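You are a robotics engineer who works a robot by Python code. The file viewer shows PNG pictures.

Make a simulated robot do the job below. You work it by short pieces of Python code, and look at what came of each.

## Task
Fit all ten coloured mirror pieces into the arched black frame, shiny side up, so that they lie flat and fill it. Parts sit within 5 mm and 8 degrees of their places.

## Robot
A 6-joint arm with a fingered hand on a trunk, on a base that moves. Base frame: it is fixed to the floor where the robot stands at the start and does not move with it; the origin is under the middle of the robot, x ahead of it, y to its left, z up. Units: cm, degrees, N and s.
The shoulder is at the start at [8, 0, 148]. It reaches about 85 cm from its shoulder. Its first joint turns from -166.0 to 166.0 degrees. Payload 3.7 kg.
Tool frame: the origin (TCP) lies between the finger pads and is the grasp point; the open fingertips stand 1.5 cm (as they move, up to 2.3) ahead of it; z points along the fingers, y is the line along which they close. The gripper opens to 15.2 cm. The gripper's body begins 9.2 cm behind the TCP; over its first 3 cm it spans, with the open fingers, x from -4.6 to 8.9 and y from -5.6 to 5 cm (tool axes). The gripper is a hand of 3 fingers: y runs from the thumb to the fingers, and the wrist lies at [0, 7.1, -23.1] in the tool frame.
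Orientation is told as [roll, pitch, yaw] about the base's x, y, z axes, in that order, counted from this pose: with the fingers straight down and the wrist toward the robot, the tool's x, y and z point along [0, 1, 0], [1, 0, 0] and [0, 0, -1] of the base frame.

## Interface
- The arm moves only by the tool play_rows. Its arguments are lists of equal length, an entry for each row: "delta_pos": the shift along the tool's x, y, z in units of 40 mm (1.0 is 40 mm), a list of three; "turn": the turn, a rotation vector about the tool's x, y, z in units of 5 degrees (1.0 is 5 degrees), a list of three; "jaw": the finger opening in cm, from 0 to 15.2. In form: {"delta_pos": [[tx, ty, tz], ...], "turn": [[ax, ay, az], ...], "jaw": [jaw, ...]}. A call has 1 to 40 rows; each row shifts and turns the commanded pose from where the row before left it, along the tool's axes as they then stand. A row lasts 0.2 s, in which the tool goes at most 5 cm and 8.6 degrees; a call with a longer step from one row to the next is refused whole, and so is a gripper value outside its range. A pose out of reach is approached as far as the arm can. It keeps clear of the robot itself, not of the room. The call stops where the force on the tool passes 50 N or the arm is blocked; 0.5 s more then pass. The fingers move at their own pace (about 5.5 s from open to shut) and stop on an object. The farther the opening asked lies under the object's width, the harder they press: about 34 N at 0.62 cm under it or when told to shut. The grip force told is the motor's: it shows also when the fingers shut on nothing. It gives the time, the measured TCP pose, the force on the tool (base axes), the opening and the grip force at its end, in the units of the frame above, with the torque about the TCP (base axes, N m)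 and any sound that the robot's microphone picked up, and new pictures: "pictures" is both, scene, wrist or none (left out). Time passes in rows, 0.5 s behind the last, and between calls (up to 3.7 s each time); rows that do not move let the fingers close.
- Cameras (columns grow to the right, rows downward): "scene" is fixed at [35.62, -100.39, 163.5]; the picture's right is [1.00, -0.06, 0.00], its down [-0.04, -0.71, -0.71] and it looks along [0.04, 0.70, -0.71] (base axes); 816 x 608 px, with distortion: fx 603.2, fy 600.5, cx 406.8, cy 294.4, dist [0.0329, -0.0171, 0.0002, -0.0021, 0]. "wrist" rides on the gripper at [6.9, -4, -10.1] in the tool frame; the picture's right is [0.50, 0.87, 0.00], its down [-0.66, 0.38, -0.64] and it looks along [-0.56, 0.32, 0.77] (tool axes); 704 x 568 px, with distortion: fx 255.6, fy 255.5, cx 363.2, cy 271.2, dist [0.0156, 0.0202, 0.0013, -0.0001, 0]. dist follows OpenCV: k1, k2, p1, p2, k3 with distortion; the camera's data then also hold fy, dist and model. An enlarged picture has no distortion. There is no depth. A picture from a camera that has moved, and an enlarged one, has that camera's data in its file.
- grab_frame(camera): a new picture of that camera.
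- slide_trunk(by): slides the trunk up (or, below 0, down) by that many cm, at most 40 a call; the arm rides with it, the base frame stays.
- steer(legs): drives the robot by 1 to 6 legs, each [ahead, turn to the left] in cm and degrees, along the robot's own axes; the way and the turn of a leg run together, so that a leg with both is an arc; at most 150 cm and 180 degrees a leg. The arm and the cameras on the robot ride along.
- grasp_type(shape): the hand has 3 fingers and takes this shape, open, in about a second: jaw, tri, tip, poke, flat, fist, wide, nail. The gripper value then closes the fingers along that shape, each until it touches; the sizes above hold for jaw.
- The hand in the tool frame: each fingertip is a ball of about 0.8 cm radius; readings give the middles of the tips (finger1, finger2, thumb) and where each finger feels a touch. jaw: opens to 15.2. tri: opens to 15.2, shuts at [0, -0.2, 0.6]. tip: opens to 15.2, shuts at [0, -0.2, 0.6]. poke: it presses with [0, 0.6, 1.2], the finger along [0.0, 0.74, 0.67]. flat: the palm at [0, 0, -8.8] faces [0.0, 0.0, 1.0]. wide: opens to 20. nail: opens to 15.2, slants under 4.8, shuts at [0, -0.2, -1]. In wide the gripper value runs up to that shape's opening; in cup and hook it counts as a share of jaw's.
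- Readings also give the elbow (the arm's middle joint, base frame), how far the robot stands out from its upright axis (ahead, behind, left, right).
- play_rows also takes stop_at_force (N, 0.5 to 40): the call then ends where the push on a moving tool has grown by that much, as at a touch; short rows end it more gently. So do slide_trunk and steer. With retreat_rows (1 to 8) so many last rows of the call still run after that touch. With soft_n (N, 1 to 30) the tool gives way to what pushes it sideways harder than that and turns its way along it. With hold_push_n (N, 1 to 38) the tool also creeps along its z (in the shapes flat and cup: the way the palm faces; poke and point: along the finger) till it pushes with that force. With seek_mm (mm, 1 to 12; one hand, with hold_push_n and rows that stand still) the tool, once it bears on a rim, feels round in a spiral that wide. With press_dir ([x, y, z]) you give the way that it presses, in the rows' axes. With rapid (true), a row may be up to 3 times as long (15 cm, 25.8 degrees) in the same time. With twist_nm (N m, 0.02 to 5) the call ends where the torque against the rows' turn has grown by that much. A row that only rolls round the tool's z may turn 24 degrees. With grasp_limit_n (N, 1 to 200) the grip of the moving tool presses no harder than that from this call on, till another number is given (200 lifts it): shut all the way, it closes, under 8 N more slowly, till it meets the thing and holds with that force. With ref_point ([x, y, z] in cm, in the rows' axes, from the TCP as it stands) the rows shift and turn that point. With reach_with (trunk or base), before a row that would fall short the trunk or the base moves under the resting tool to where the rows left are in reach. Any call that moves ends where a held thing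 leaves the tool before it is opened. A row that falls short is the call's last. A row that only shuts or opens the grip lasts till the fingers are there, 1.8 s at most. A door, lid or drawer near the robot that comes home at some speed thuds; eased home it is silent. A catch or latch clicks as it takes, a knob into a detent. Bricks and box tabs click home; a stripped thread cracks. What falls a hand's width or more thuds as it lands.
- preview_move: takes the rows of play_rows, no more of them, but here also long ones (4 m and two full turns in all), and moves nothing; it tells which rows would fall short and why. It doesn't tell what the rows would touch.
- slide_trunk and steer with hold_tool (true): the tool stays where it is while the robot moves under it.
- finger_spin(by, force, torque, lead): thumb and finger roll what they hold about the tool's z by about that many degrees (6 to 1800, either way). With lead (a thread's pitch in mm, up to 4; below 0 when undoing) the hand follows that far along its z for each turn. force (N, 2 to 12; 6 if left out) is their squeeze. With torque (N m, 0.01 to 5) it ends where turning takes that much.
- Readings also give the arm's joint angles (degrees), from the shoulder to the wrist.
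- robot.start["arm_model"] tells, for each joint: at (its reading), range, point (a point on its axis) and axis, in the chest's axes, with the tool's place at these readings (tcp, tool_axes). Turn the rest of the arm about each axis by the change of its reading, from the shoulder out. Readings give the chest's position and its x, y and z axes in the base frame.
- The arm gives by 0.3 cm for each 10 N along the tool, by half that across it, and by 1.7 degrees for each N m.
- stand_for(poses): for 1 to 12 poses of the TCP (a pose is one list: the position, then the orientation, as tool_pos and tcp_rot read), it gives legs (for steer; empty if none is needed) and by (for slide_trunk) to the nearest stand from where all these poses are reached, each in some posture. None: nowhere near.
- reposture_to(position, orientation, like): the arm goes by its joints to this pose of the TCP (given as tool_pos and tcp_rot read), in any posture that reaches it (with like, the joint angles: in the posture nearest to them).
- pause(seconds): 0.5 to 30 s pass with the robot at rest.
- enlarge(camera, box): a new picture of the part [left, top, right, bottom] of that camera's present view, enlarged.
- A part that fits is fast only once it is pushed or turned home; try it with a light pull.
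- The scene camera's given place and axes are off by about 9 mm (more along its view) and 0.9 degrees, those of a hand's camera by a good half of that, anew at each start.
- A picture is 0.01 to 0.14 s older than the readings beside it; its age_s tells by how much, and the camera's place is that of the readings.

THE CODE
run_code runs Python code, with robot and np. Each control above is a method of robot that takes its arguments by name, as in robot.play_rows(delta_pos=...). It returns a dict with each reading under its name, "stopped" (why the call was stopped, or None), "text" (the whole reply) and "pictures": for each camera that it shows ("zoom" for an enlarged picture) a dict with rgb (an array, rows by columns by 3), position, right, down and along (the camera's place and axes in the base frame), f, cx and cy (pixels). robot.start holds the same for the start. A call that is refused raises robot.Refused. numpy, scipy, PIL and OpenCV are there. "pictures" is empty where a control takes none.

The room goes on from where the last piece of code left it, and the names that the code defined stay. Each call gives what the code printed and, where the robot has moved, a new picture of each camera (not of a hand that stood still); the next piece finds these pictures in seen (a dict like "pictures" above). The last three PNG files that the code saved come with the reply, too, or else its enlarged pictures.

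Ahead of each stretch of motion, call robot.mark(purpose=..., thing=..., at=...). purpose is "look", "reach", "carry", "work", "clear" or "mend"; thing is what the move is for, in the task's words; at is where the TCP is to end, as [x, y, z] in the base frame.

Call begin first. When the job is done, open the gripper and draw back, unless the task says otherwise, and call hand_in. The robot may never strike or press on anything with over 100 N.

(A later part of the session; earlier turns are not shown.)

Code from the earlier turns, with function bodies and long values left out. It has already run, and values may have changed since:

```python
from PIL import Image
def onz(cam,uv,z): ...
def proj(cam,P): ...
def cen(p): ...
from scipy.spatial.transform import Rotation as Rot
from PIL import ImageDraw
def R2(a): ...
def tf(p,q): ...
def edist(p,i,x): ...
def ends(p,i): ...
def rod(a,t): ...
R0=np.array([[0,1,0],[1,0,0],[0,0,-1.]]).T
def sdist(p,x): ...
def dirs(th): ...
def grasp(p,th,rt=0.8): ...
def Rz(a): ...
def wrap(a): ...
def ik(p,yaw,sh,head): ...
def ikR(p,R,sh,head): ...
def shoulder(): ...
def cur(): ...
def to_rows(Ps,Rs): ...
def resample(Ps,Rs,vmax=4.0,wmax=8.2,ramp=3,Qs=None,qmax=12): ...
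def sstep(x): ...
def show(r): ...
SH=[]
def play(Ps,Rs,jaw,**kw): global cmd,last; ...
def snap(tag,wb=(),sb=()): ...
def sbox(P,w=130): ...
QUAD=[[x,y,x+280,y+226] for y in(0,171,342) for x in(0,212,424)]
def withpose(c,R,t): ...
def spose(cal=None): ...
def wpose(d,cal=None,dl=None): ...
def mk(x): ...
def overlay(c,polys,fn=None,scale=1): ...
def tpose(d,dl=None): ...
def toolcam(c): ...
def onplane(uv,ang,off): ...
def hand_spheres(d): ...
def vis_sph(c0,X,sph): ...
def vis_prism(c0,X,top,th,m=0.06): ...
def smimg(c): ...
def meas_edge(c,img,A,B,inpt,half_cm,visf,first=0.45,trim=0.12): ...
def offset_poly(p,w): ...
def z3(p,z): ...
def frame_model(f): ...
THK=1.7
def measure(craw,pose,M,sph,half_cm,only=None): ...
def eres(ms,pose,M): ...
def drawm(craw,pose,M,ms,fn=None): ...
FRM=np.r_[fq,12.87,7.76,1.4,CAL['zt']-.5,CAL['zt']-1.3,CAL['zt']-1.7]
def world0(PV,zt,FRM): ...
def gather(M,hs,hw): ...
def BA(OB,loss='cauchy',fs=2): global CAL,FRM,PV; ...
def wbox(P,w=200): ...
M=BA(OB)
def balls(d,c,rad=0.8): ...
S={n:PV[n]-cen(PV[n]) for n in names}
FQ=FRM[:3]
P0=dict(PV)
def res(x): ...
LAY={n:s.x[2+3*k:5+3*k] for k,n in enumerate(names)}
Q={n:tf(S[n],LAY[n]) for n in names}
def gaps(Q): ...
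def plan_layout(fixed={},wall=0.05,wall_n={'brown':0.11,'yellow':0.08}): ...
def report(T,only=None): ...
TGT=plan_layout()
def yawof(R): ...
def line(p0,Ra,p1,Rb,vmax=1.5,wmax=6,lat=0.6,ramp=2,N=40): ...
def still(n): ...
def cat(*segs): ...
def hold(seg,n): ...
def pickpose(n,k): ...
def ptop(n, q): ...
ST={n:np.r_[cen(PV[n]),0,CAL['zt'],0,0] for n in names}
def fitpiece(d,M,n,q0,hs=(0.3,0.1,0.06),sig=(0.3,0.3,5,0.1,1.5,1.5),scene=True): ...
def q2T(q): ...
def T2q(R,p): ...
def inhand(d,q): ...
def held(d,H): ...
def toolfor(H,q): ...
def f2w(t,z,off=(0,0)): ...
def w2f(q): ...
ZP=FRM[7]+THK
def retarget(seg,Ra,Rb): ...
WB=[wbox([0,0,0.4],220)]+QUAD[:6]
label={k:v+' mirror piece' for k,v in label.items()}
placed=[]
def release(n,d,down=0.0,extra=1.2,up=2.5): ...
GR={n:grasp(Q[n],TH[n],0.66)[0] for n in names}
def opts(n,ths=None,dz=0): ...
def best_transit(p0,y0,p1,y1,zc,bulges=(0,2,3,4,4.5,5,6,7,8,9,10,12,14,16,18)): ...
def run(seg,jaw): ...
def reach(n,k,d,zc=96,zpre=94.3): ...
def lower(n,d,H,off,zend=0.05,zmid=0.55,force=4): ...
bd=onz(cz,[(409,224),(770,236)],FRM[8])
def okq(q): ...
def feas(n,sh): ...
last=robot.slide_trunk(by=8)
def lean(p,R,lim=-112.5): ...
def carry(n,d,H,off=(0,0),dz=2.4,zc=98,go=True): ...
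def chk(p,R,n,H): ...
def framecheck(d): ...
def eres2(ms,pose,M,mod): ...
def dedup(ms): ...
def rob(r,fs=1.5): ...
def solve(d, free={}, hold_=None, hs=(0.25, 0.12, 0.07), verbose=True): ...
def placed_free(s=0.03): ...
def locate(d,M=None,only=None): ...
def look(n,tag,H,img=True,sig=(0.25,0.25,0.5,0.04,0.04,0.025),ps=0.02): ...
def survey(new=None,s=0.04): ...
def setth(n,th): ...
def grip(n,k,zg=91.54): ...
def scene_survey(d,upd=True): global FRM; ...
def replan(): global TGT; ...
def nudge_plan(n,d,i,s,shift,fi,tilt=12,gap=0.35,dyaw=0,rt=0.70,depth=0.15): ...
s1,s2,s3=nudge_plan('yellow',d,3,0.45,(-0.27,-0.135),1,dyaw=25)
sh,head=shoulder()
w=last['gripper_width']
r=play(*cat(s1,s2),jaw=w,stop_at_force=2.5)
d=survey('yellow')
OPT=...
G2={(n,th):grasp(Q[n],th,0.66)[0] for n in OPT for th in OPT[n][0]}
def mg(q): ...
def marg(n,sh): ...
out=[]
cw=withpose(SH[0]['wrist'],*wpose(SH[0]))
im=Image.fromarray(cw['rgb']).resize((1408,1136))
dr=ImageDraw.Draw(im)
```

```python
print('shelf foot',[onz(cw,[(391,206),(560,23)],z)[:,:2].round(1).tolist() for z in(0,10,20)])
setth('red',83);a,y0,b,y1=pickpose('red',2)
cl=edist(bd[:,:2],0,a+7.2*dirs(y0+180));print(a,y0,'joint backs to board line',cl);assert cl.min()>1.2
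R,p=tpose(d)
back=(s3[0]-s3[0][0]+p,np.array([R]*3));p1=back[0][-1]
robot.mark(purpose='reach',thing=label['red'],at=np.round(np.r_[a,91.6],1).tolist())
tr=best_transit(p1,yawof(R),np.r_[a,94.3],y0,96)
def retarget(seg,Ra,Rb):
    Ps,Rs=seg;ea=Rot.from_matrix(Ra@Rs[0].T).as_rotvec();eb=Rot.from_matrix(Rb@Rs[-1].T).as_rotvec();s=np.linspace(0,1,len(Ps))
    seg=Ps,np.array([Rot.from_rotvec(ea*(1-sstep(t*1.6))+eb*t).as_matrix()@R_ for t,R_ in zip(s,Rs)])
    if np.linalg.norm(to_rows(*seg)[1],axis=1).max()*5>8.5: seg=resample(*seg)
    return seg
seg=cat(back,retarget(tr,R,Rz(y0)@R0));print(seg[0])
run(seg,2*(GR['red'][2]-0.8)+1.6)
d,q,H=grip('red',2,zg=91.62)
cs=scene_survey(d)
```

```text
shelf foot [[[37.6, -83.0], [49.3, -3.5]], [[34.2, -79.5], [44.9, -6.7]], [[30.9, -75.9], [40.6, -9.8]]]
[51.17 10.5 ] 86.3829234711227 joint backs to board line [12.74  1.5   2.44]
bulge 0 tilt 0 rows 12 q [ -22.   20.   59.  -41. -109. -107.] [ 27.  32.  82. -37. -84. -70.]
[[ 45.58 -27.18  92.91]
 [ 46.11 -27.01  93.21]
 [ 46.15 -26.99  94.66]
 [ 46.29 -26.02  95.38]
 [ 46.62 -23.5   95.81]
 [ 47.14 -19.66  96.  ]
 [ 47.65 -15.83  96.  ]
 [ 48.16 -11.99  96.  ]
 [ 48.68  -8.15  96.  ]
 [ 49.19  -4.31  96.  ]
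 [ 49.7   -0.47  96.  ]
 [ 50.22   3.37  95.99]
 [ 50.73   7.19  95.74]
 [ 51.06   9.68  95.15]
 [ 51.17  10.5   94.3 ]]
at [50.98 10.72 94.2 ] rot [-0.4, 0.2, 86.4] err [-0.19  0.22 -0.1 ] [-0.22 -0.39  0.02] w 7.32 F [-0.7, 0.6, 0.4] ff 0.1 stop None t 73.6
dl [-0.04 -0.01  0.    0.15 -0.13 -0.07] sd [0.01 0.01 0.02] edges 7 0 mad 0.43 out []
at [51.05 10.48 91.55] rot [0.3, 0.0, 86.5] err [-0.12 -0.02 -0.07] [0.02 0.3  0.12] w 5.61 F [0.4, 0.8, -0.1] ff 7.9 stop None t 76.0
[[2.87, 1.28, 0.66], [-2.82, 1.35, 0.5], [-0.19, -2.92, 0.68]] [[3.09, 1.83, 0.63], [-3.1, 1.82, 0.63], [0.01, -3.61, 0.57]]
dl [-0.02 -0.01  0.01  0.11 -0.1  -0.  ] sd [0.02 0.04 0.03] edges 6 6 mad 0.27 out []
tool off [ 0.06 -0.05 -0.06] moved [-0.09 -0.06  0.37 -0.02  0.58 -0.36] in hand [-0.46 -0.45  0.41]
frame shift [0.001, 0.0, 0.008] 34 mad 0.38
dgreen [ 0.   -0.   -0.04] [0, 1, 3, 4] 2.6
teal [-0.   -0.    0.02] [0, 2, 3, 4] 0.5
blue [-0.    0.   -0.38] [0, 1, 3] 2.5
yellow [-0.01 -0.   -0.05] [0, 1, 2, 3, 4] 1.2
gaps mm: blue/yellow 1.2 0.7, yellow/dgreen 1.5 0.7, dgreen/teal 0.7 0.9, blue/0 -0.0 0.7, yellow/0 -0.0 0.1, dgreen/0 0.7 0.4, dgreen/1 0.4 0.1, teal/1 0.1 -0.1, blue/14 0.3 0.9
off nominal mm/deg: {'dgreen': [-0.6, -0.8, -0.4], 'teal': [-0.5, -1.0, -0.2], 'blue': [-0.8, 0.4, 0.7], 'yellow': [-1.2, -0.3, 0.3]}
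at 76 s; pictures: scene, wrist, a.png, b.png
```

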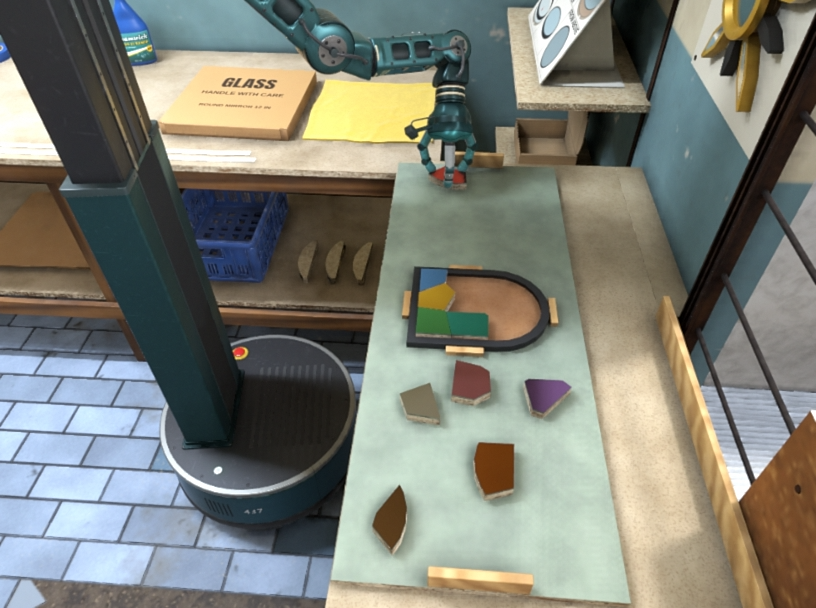

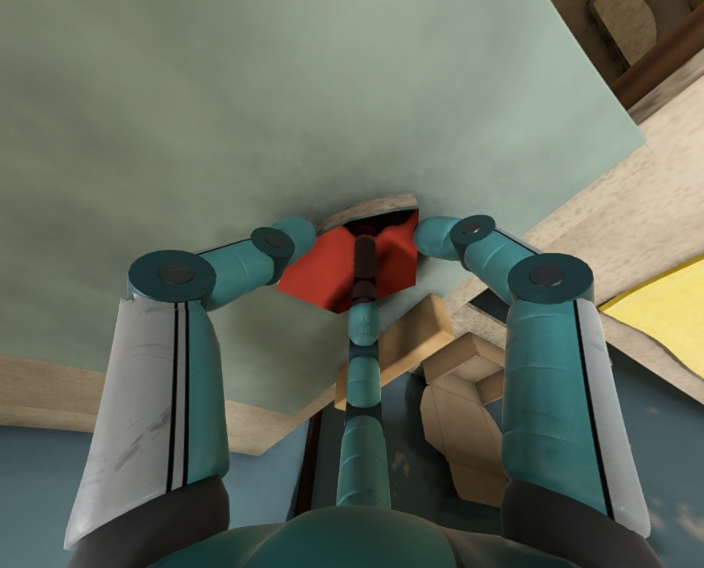

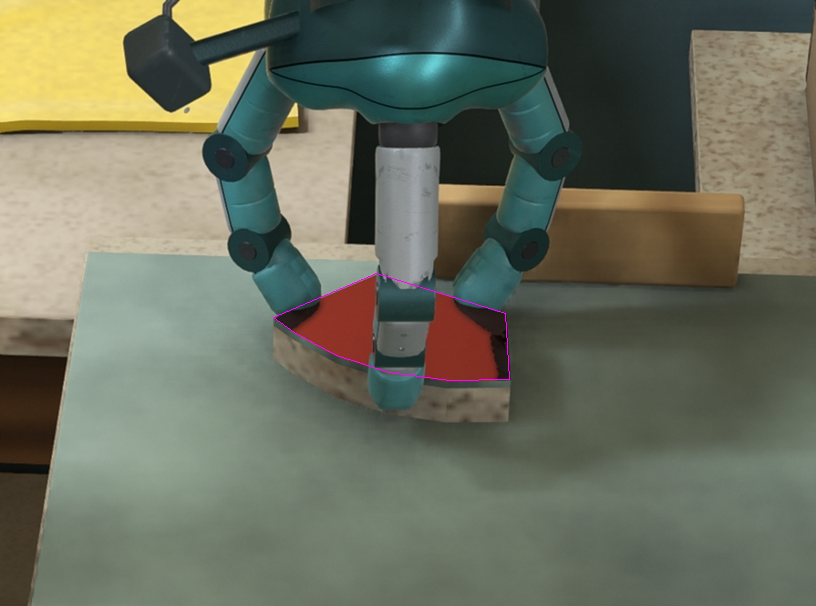

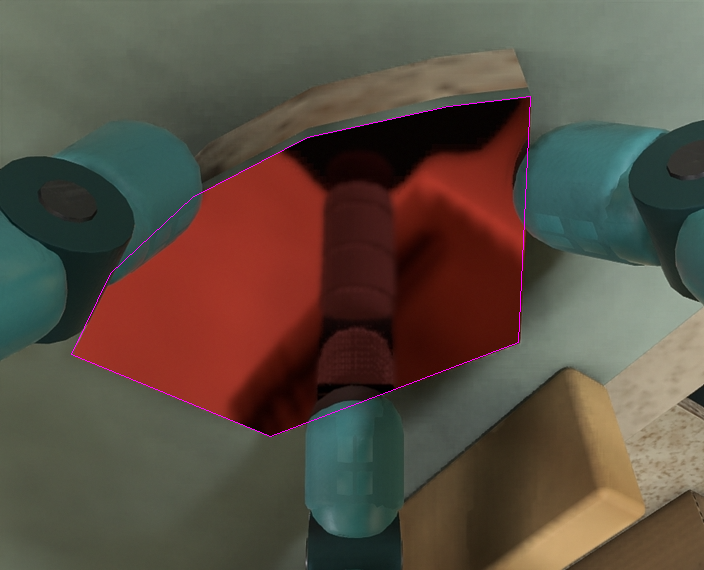

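```python
replan();report(TGT,'red')
pt,Rt=toolfor(H,f2w(TGT['red'],ZP));R,p=tpose(d)
robot.mark(purpose='carry',thing=label['red'],at=np.round(pt,1).tolist())
run(retarget(best_transit(p,yawof(R),[54.5,-23,99.5],yawof(Rt)-3,99),R,Rz(-3)@Rt),0)
last=robot.steer(legs=[[0,-91],[22.8,36]],hold_tool=True);show(last);print(shoulder())
```

```text
gaps mm: red/brown 1.0 1.1, red/purple 1.2 1.1, teal/red 1.2 1.0, red/1 0.8 0.9, red/2 1.0 0.8, red/3 1.0 1.0, red/4 1.1 0.9, red/5 0.8 1.1
off nominal mm/deg: {'red': [-0.1, -0.3, -0.2]}
bulge 0 tilt 2 rows 13 q [ -22.   23.   51.  -42. -111. -153.] [ 23.  33.  84. -17. -68. -66.]
at [ 54.26 -23.01  99.68] rot [0.5, 0.7, 131.5] err [-0.24 -0.01  0.18] [-0.06 -0.07 -0.12] w 5.66 F [-0.1, -0.3, -0.7] ff 8.1 stop None t 79.1
{'stopped': None, 'time_s': 98.2, 'tool_pos': [54.36, -22.61, 99.63], 'tcp_rot': [0.7, 0.5, 131.8], 'ft_force': [0.2, -0.2, 0.1], 'ft_torque': [0.02, -0.02, 0.04], 'gripper_width': 5.69, 'finger_force': 8.2, 'fingertips': [[3.09, 1.83, 0.63], [-3.1, 1.82, 0.63], [0.01, -3.61, 0.57]], 'touch': [[2.73, 1.33, 0.71], [-2.74, 1.25, 0.66], [-0.13, -2.98, 0.72]], 'joint angles': [-70.9, 19.0, 0.0, 91.3, -36.1, -90.4, -122.9], 'trunk travel left (down, up)': [-83.9, 0.1], 'robot x, y, heading': [6.18, -21.54, -54.9], 'chest position': [6.57, -21.41, 147.89]}
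(array([ 11.17, -27.96, 147.89]), -54.9)
at 98 s; pictures: scene, wrist
```

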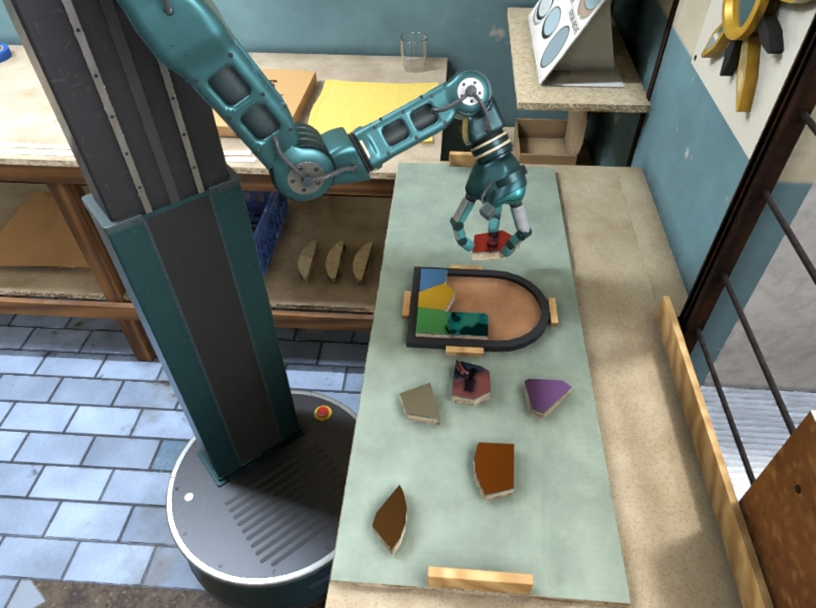

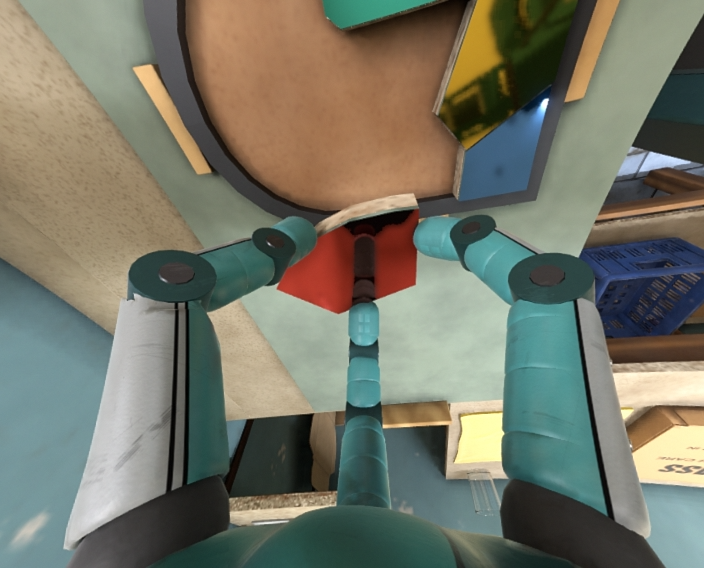

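```python
sh,head=shoulder()
for sz in(145,144,143): print(sz,{n:marg(n,np.r_[sh[:2],sz]) for n in OPT})
last=robot.slide_trunk(by=-4);show(last)
d,q,H2=look('red','way',H)
drawm(d['wz'][2],wpose(d),M,[],'b.png')
```

```text
145 {'red': (28.7, 86, 99, 29), 'orange': (2.7, 108, 3, 11), 'brown': (6.8, 18, 24, 7), 'maroon': (21.7, 84, 22, 29), 'purple': (18.7, 60, 19, 28), 'grey': (6.0, 36, 28, 6)}
144 {'red': (29.7, 82, 99, 30), 'orange': (5.3, 108, 5, 10), 'brown': (6.4, 18, 25, 6), 'maroon': (20.1, 84, 20, 27), 'purple': (19.9, 60, 20, 28), 'grey': (4.5, 36, 26, 5)}
143 {'red': (30.6, 82, 99, 31), 'orange': (7.4, 108, 7, 8), 'brown': (5.9, 18, 25, 6), 'maroon': (18.6, 84, 19, 25), 'purple': (21.0, 60, 21, 26), 'grey': (3.0, 36, 24, 3)}
{'stopped': None, 'time_s': 99.3, 'tool_pos': [54.43, -22.67, 95.56], 'tcp_rot': [0.7, 0.6, 131.8], 'ft_force': [0.0, -0.4, 0.2], 'ft_torque': [-0.01, 0.01, -0.01], 'gripper_width': 5.69, 'finger_force': 7.7, 'fingertips': [[3.09, 1.83, 0.63], [-3.1, 1.82, 0.63], [0.01, -3.61, 0.57]], 'touch': [[2.8, 1.3, 0.7], [-2.87, 1.34, 0.66], [-0.1, -3.02, 0.73]], 'joint angles': [-70.9, 19.1, 0.0, 91.2, -36.1, -90.3, -122.8], 'trunk travel left (down, up)': [-79.9, 4.1], 'robot x, y, heading': [6.18, -21.54, -54.9], 'chest position': [6.55, -21.57, 143.92]}
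dl [-0.06 -0.05 -0.02 -0.01  0.08 -0.01] sd [0.01 0.01 0.01] edges 25 22 mad 0.38 out [('s', 'blue', 1), ('s', 'dgreen', 3), ('s', 'dgreen', 1)]
 slip [ 0.1   0.17 -0.18 -0.    0.02  0.01] [0, 1, 4, 5, 6, 7] [0, 1, 4, 5, 6, 7]
tool [ 54.52 -22.68  95.65] piece-target [-2.97 11.59 -2.65] above seat 3.56 tilt [-0.12  0.13]
at 99 s; pictures: scene, wrist, a.png, b.png
```

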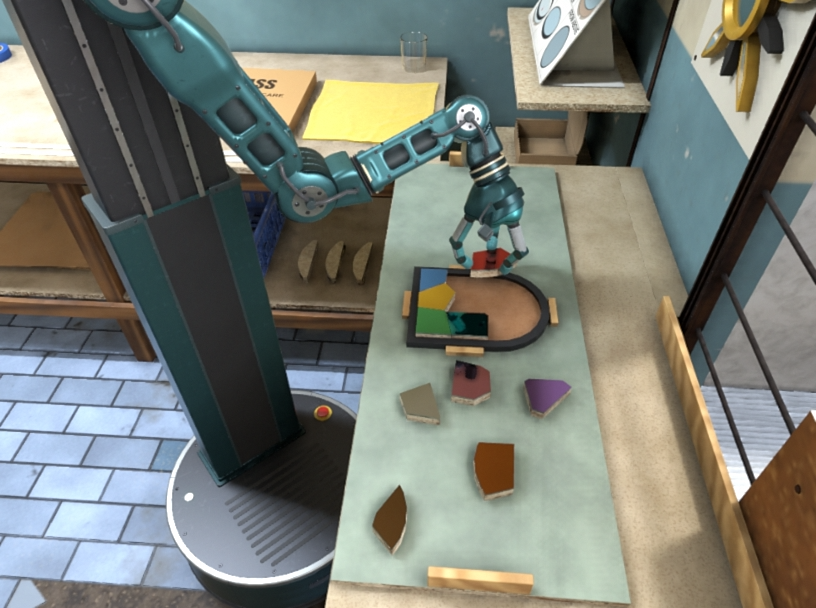

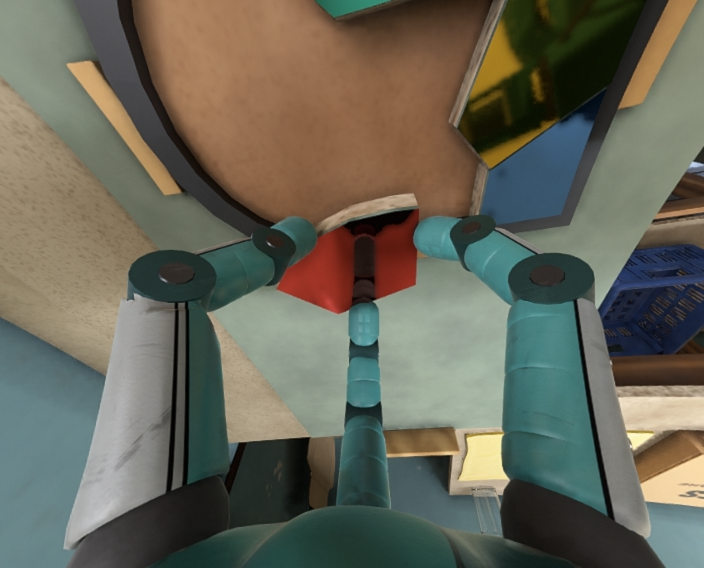

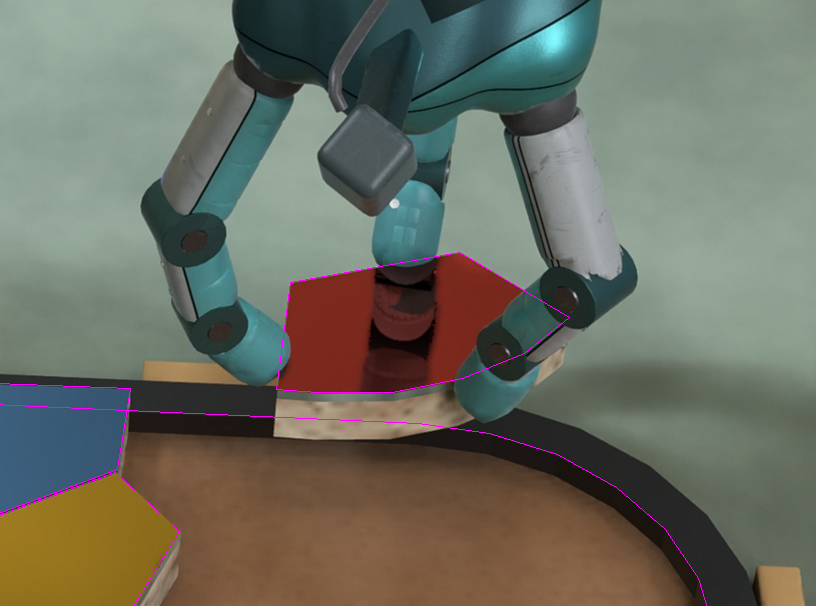

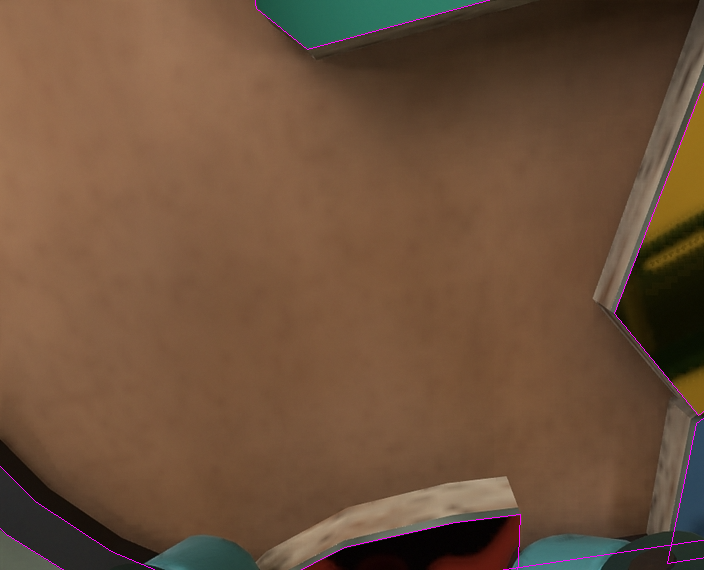

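```python
H=H2
def tilted(n,phi,tau,zb,off=(0,0)):
    # the bottom face's centre lies over the target, zb above the floor; the side toward phi (frame axes) is low
    q=f2w(TGT[n],ZP,off);a=np.radians(phi+FRM[2]);R=rod(np.array([-np.sin(a),np.cos(a),0]),np.radians(tau))@Rz(q[2])
    return T2q(R,np.array([q[0],q[1],FRM[7]+zb])+R@[0,0,THK])
def clear(n,q,H,rt=0.68):
    R,p=q2T(q);B=z3(S[n],-THK)@R.T+p;up=R[:,2];o={}
    ss=np.linspace(0,1,21)[:-1,None];E=np.concatenate([B[i]+(B[(i+1)%len(B)]-B[i])*ss for i in range(len(B))])
    for m in ['Fi']+placed:
        zt=FRM[6] if m=='Fi' else ZP;k=E[:,2]<zt
        if not k.any(): continue
        X=np.r_[E[k],E[k]+np.outer(np.minimum(THK,(zt-E[k,2])/up[2]),up)][:,:2];P=M[m][:,:2]
        dd=np.max([edist(P,i,X) for i in range(len(P))],0);g=-dd.max() if m=='Fi' else dd.min()
        if g<0.6: o[m]=round(float(g*10),1)
    pt,Rt=toolfor(H,q);T=np.array(last['fingertips']);T[:,2]=0.6;T=T@Rt.T+pt;fc=[]
    for t in T:
        c=[np.hypot(max(0,-sdist(M['Fi'][:,:2],t[:2])[0]),max(0,t[2]-FRM[6]))]+[np.hypot(max(0,sdist(M[m][:,:2],t[:2])[0]-0.2),max(0,t[2]-ZP)) for m in placed];fc.append(min(c)-rt)
    return o,B[:,2]-FRM[7],np.array(fc)
def lowest(n,H,phi,tau,off=(0,0),mf=0.04):
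    for zb in np.arange(0,1.5,0.02):
        o,b,fc=clear(n,tilted(n,phi,tau,zb,off),H)
        if b.min()>0.0 and fc.min()>mf: print(n,phi,tau,'zb %.2f'%zb,o,b,fc);return zb
for phi,tau in((0,0),(0,5),(0,6),(-10,6),(-20,6.5)): lowest('red',H,phi,tau)
```

```text
red 0 0 zb 0.90 {'teal': 1.0} [0.9 0.9 0.9 0.9 0.9 0.9 0.9 0.9] [0.04 3.03 0.97]
red 0 5 zb 0.56 {'Fi': 0.5, 'teal': 1.2} [0.76 0.59 0.42 0.28 0.17 0.44 0.85 0.86] [0.04 3.1  0.43]
red 0 6 zb 0.50 {'Fi': 0.4, 'teal': 1.2} [0.74 0.53 0.34 0.16 0.03 0.35 0.85 0.86] [0.05 3.12 0.33]
red -10 6 zb 0.54 {'Fi': 0.4, 'teal': 1.2} [0.72 0.52 0.34 0.19 0.09 0.46 0.91 0.84] [0.05 3.11 0.33]
red -20 6.5 zb 0.56 {'Fi': 0.3, 'teal': 1.2} [0.69 0.48 0.31 0.18 0.12 0.54 0.97 0.81] [0.06 3.11 0.29]
at 99 s; pictures: none, as the robot has not moved
```

```python
def carry_to(n,d,H,qh,zc=96,lim=None,mark=True):
    p1,R1=toolfor(H,qh);R,p=tpose(d)
    seg=retarget(best_transit(p,yawof(R),p1,yawof(R1),zc),R,R1);sh,head=shoulder()
    Qs=[ikR(p_,R_,sh,head) for p_,R_ in zip(*seg)];assert all(v is not None for v in Qs);Qs=np.array(Qs);print('q6 min %.1f q4 min %.1f'%(Qs[:,5].min(),Qs[:,3].min()),'end',Qs[-1])
    assert Qs[:,5].min()>-115 and abs(Qs[:,6]).max()<171
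    low=[(z3(S[n],-THK)@(R_@H[0]).T+p_+R_@H[1])[:,2].min() for p_,R_ in zip(*seg)];print('lowest corner',np.round(low,1));assert min(low[3:])>ZP+0.3
    if mark: robot.mark(purpose='carry',thing=label[n],at=np.round(toolfor(H,f2w(TGT[n],ZP))[0],1).tolist())
    r=play(*seg,jaw=0,grasp_limit_n=lim) if lim else run(seg,0);print(r.get('touch'),r['fingertips'])
def lower_to(n,d,H,qa,qb,force=3,**kw):
    R,p=tpose(d);pa,Ra=toolfor(H,qa);pb,Rb=toolfor(H,qb)
    seg=cat(line(p,R,pa,Ra,vmax=0.5,ramp=1,lat=0.35),line(pa,Ra,pb,Rb,vmax=0.26,ramp=1,lat=0.8))
    r=play(*seg,jaw=0,stop_at_force=force,**kw);print(r.get('touch'),r['fingertips'],r['ft_torque'])
    d,q,H=look(n,'low',H);e=q-qb;e[2]=wrap(e[2]);print('off plan',np.r_[e[:2]@R2(FRM[2]),e[2:]],clear(n,q,H))
    return d,q,H
carry_to('red',d,H,tilted('red',-10,6.3,2.7,(0.08,0.3)),zc=95.7,lim=4,mark=False)
d,q,H=look('red','hover',H,sig=(0.5,0.5,0.8,0.06,0.06,0.04))
zb=lowest('red',H,-10,6.3);print(clear('red',tilted('red',-10,6.3,zb+0.35,(0.08,0.3)),H))
d,q,H=lower_to('red',d,H,tilted('red',-10,6.3,zb+0.35,(0.08,0.3)),tilted('red',-10,6.3,zb))
```

```text
bulge 0 tilt 0 rows 6 q [ -70.   18.   90.  -35.  -90. -138.] [ -53.   19.   93.  -27.  -79. -123.]
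q6 min -90.3 q4 min 84.7 end [ -52.51   22.92    0.     84.65  -25.32  -83.02 -140.45]
lowest corner [93.5 93.5 93.4 93.3 93.2 92.9 92.2]
at [ 56.   -34.39  94.83] rot [3.5, -5.0, 134.5] err [-0.2  -0.   -0.02] [-0.22  0.11  0.2 ] w 5.69 F [-0.2, 0.2, -1.0] ff 4.2 stop None t 101.0
[[2.81, 1.22, 0.83], [-2.83, 1.37, 0.79], [-0.21, -3.04, 0.76]] [[3.14, 1.93, 0.57], [-3.1, 1.82, 0.63], [0.01, -3.61, 0.57]]
dl [ 0.    0.13 -0.    0.02 -0.1  -0.05] sd [0.01 0.01 0.01] edges 35 19 mad 0.36 out [('s', 'dgreen', 3)]
 slip [-0.2  -0.35 -0.11  0.02 -0.03  0.02] [0, 1, 4, 5, 6, 7] [0, 1, 5, 7]
tool [ 56.12 -34.32  94.82] piece-target [0.19 0.29 0.25] above seat 2.64 tilt [2.12 5.99]
red -10 6.3 zb 0.48 {'Fi': 0.3, 'teal': 1.2} [0.67 0.46 0.27 0.11 0.01 0.39 0.86 0.79] [0.05 3.11 0.29]
({'Fi': 1.1, 'teal': 1.9}, array([1.02, 0.81, 0.62, 0.46, 0.36, 0.74, 1.21, 1.14]), array([0.4 , 3.39, 0.64]))
at [ 55.97 -34.68  92.69] rot [3.5, -4.9, 134.1] err [-0.1  -0.04  0.05] [ 0.11 -0.06 -0.14] w 5.61 F [-0.2, 0.8, 0.0] ff 3.8 stop None t 102.7
[[2.84, 1.28, 0.79], [-2.76, 1.29, 0.7], [-0.21, -3.04, 0.84]] [[3.14, 1.93, 0.57], [-3.1, 1.82, 0.63], [0.01, -3.61, 0.57]] [0.01, 0.02, 0.02]
dl [ 0.02  0.03 -0.07  0.01  0.15  0.01] sd [0.01 0.01 0.01] edges 35 19 mad 0.31 out [('s', 'dgreen', 3)]
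 slip [0.17 0.08 0.28 0.01 0.01 0.01] [0, 1, 4, 5, 7, 6] [0, 1, 5, 7]
tool [ 56.06 -34.7   92.73] piece-target [ 0.17 -0.1  -0.38] above seat 0.54 tilt [1.91 5.95]
off plan [-0.01 -0.07 -0.38  0.07 -0.04 -0.04] ({'Fi': -0.1, 'teal': 0.8}, array([0.74, 0.53, 0.34, 0.19, 0.08, 0.46, 0.93, 0.87]), array([0.14, 3.09, 0.36]))
at 103 s; pictures: scene, wrist, a.png, b.png
```

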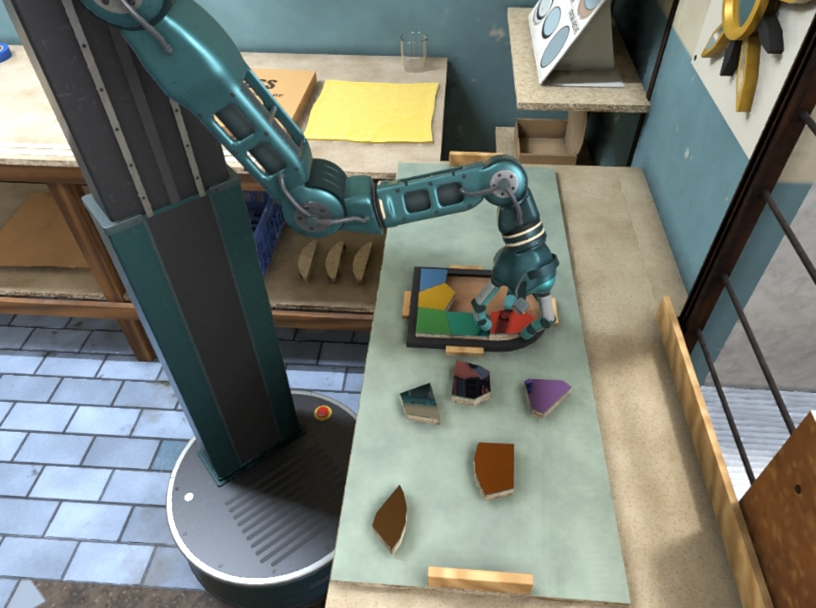

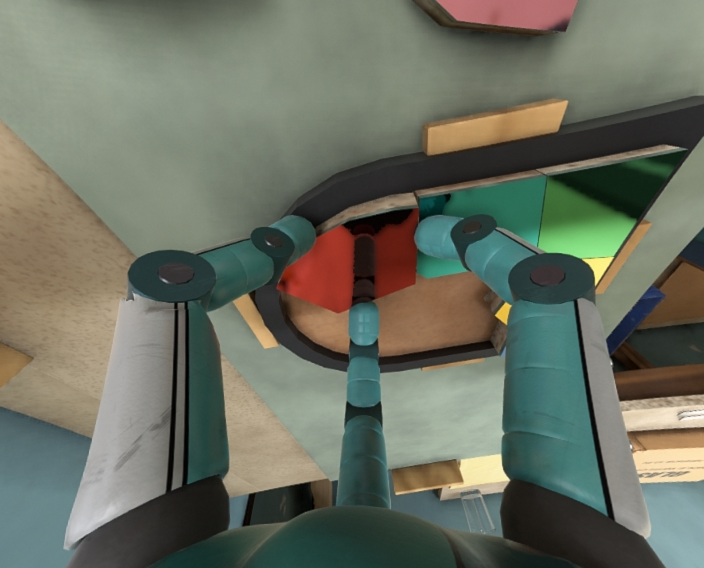

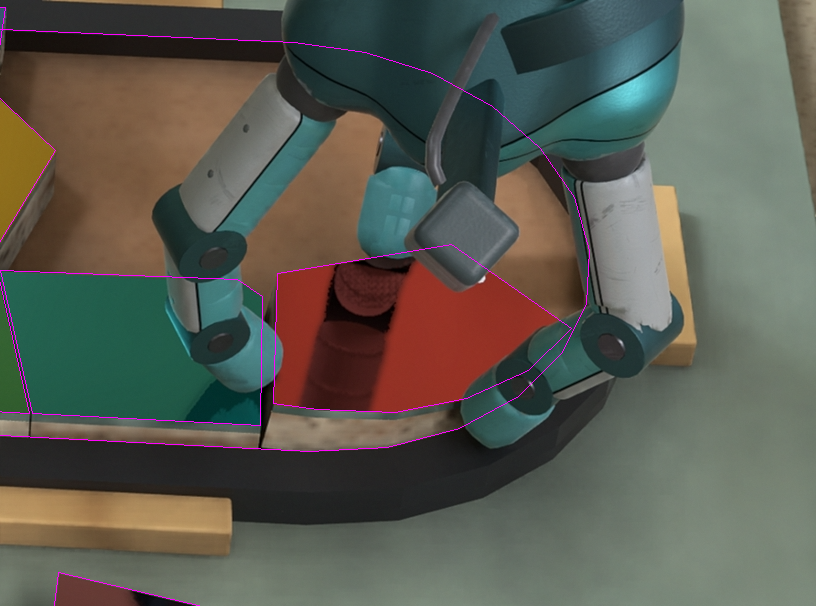

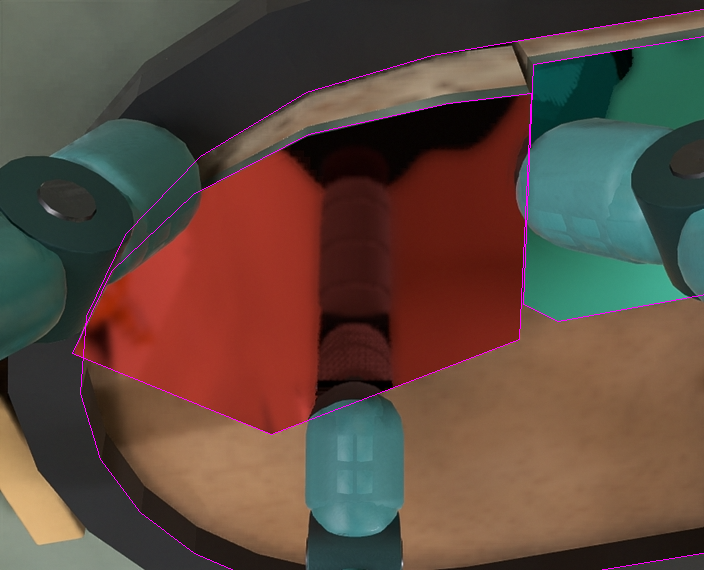

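```python
r=release('red',d,down=0.08,extra=0.9,up=1.9)
ST['red']=f2w(TGT['red'],ZP);placed.append('red');d=survey('red')
opts('orange',[100,104,108])
```

```text
at [ 55.97 -34.62  94.42] rot [3.4, -4.9, 134.1] err [-0.09  0.08 -0.13] [ 0.05 -0.16 -0.03] w 6.52 F [0.6, -0.2, 0.0] ff 0.1 stop None t 105.1
dl [ 0.   -0.06 -0.03 -0.04  0.03  0.02] sd [0.01 0.01 0.01] edges 38 19 mad 0.44 out [('w', 'teal', 3), ('w', 'Fi', 2), ('s', 'dgreen', 3)]
red height off 0.02 tilt [0.2  0.11] sd [0.01 0.02 0.23 0.02 0.17 0.29]
gaps mm: teal/red 1.7 1.4, blue/yellow 1.1 0.6, yellow/dgreen 1.4 0.8, dgreen/teal 0.9 0.9, blue/0 0.0 0.7, yellow/0 0.1 0.3, dgreen/0 0.7 0.5, dgreen/1 0.4 0.2, teal/1 0.1 -0.2, red/1 1.0 1.1, red/2 1.1 0.8, red/3 0.9 0.8, red/4 0.8 0.5, red/5 0.3 0.5, blue/14 0.5 1.1
off nominal mm/deg: {'dgreen': [-0.5, -0.8, -0.3], 'teal': [-0.3, -1.0, -0.2], 'blue': [-0.8, 0.3, 0.7], 'yellow': [-1.0, -0.3, 0.3], 'red': [0.5, -0.2, -0.4]}
orange th 100 r 3.64 e2:-18/0.4 e5:+20/2.2 e6:-6/1.5
   k 0 [-23.  49.  28. -34. -97. -59.] [-49.  32.  63.  40. -98.  87.]
   k 1 [-15.  22.  77.   7. -60. 170.] [ -62.   51.   24.  -17. -112.  -26.]
   k 2 None [ -63.   19.   83.  -24.  -70. -142.]
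   clear at pick [ 8.4 10.8  5.9] at place [(9, ''), (4.6, 'red'), (5.0, 'red')]
orange th 104 r 3.65 e2:-22/0.6 e5:+16/2.4 e6:-10/1.1
   k 0 [-23.  46.  34. -36. -98. -63.] [ -50.   33.   60.   40. -100.   83.]
   k 1 [-14.  22.  77.  10. -61. 165.] [ -62.   50.   27.  -19. -112.  -30.]
   k 2 None [ -63.   19.   84.  -21.  -69. -146.]
   clear at pick [ 8.4 10.4  5.8] at place [(9, ''), (4.3, 'red'), (5.4, 'red')]
orange th 108 r 3.68 e2:-26/0.8 e5:+12/2.7 e6:-14/0.8
   k 0 [-24.  44.  38. -37. -98. -68.] [ -50.   34.   58.   39. -101.   80.]
   k 1 [-13.  22.  77.  13. -62. 159.] [ -63.   49.   29.  -22. -112.  -34.]
   k 2 None [ -62.   19.   84.  -19.  -67. -151.]
   clear at pick [ 8.4 10.1  5.7] at place [(9, ''), (4.1, 'red'), (5.7, 'red')]
at 105 s; pictures: scene, wrist, a.png, b.png
```

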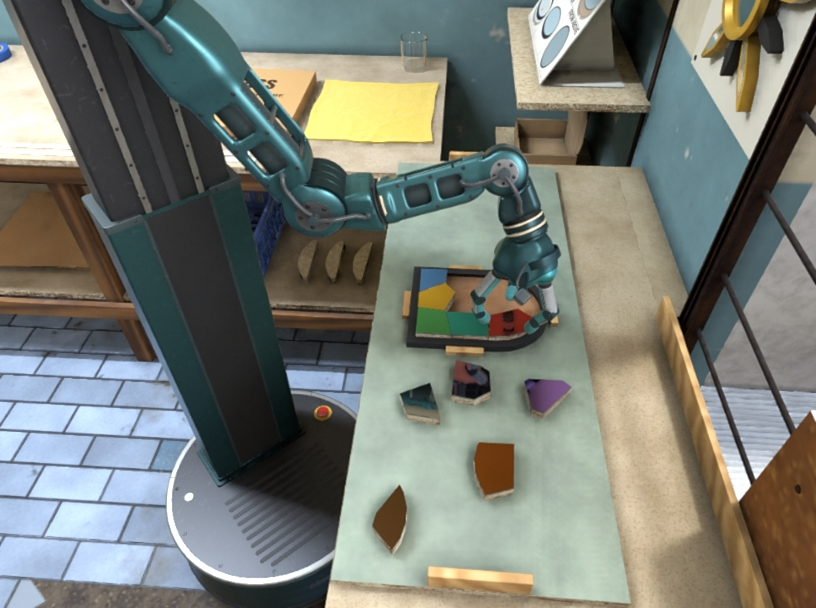

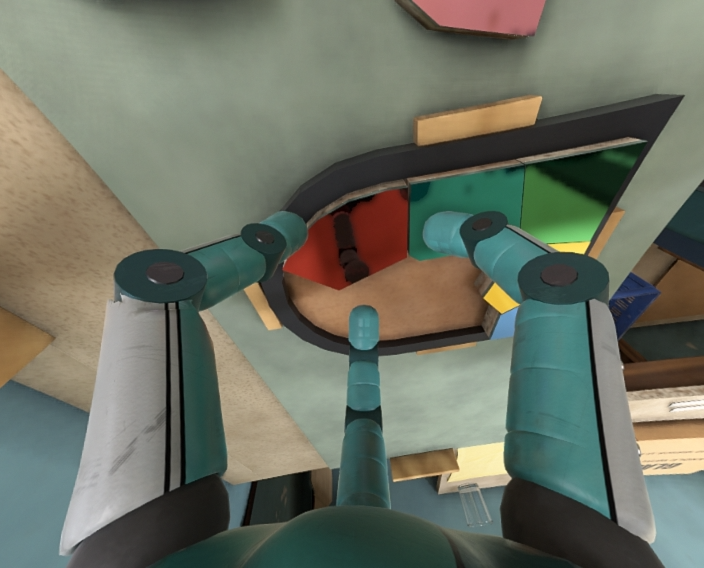

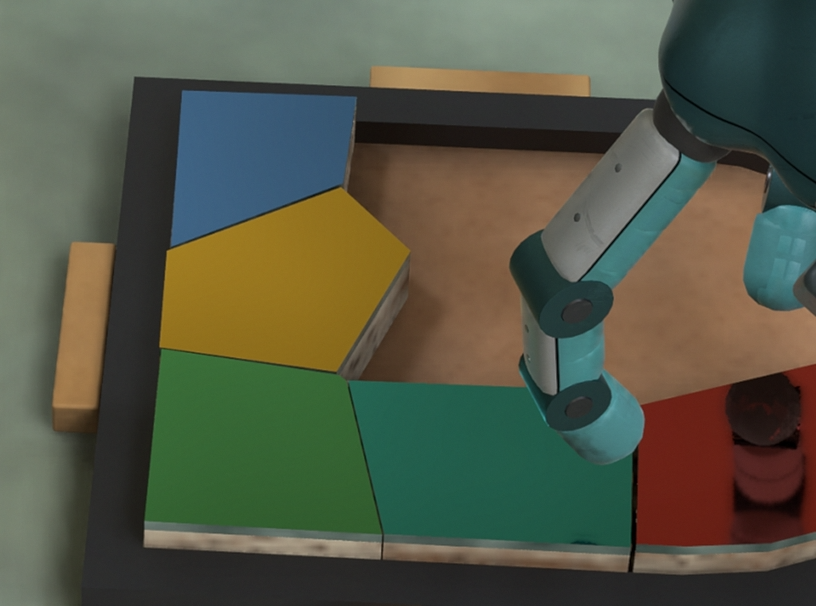

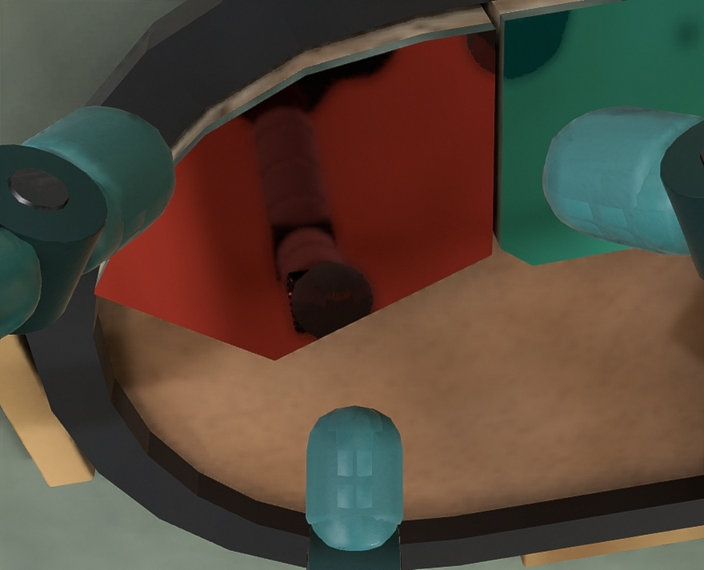

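```python
def grip(n,k,zg=91.58):
    a,y0,b,y1=pickpose(n,k);w=2*(GR[n][2]-0.8)+1.6
    d=snap(n+'_pre',wb=[wbox([0,0,3],220)]+QUAD[:6],sb=[]);d['init']=False;solve(d);R,p=tpose(d)
    assert abs(d['dl'][3:]).max()<0.35 and np.linalg.norm(p[:2]-a)<1.5
    seg=hold(line(p,R,np.r_[a,zg],Rz(y0)@R0,vmax=1.2),3);nr=len(seg[0])-1
    r=play(*seg,jaw=[w]*(nr-1)+[0],grasp_limit_n=8);print(r.get('touch'),r['fingertips'],r['chest position'])
    d=snap(n+'_grip',wb=WB,sb=[sbox(cur()[0],130)]);d['init']=False
    qs,_=solve(d,{n:(ST[n],np.array([0.2,0.2,3,0.04,0.5,0.5]))},hs=(0.35,0.2,0.1,0.07));q=qs[n];H=inhand(d,q)
    print('tool off',tpose(d)[1]-np.r_[a,zg],'moved',q-ST[n],'in hand',H[1])
    mm={n:M[n]};drawm(d['sz'][0],spose(),mm,[],'a.png');drawm(d['wz'][0],wpose(d),mm,[],'b.png')
    return d,q,H
setth('orange',106)
reach('orange',0,d,zc=95.5);d,q,H=grip('orange',0)
cs=scene_survey(d)
```

```text
bulge 0 tilt 0 rows 15 q [ -53.   18.   47.  -41. -106. -138.] [-24.  43.  91. -27. -78. -71.]
at [ 49.67 -59.05  94.36] rot [0.0, -0.1, 34.6] err [0.05 0.07 0.06] [ 0.06 -0.08 -0.17] w 7.34 F [0.2, 0.0, 0.2] ff 0.0 stop None t 108.5
dl [ 0.03  0.1  -0.02 -0.04 -0.02  0.01] sd [0.01 0.01 0.01] edges 17 0 mad 0.37 out []
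at [ 49.59 -59.07  91.48] rot [0.0, -0.1, 34.8] err [-0.03  0.05 -0.1 ] [ 0.06 -0.08  0.03] w 5.66 F [0.8, 0.4, 0.7] ff 7.9 stop None t 111.1
[[2.54, 1.44, 0.56], [-2.78, 1.41, 0.63], [-0.26, -2.96, 0.59]] [[3.13, 1.8, 0.65], [-3.2, 1.8, 0.62], [0.01, -3.5, 0.62]] [6.57, -21.6, 143.91]
dl [-0.02  0.03 -0.06 -0.02 -0.    0.06] sd [0.01 0.01 0.02] edges 13 4 mad 0.22 out []
tool off [-0.02 -0.01 -0.07] moved [ 0.02 -0.    0.38  0.    0.   -0.01] in hand [-0.64 -0.08  0.34]
frame shift [0.322, -0.044, 0.035] 4 mad 0.61
dgreen [-0.01 -0.   -0.01] [0, 1, 3, 4] 2.6
teal [-0.01  0.    0.13] [0, 2, 3] 0.8
blue [0. 0. 0.] [] 0.0
yellow [-0.01 -0.01 -0.11] [0, 1, 2] 1.4
red [ 0.    0.   -0.11] [7] 0.2
gaps mm: teal/red 1.8 1.3, blue/yellow 1.2 0.6, yellow/dgreen 1.3 0.7, dgreen/teal 0.9 1.0, blue/0 -3.2 -2.5, yellow/0 -3.2 -3.1, dgreen/0 -2.6 -2.9, dgreen/1 0.4 0.2, teal/1 0.1 -0.1, red/1 1.1 1.1, red/2 1.6 1.2, red/3 2.2 2.0, red/4 2.8 2.4, red/5 2.9 3.1, blue/14 0.4 1.0
off nominal mm/deg: {'dgreen': [-3.9, -0.8, -0.3], 'teal': [-3.6, -1.0, -0.1], 'blue': [-4.0, 0.3, 0.7], 'yellow': [-4.4, -0.4, 0.2], 'red': [-2.7, -0.2, -0.5]}
at 111 s; pictures: scene, wrist, a.png, b.png
```

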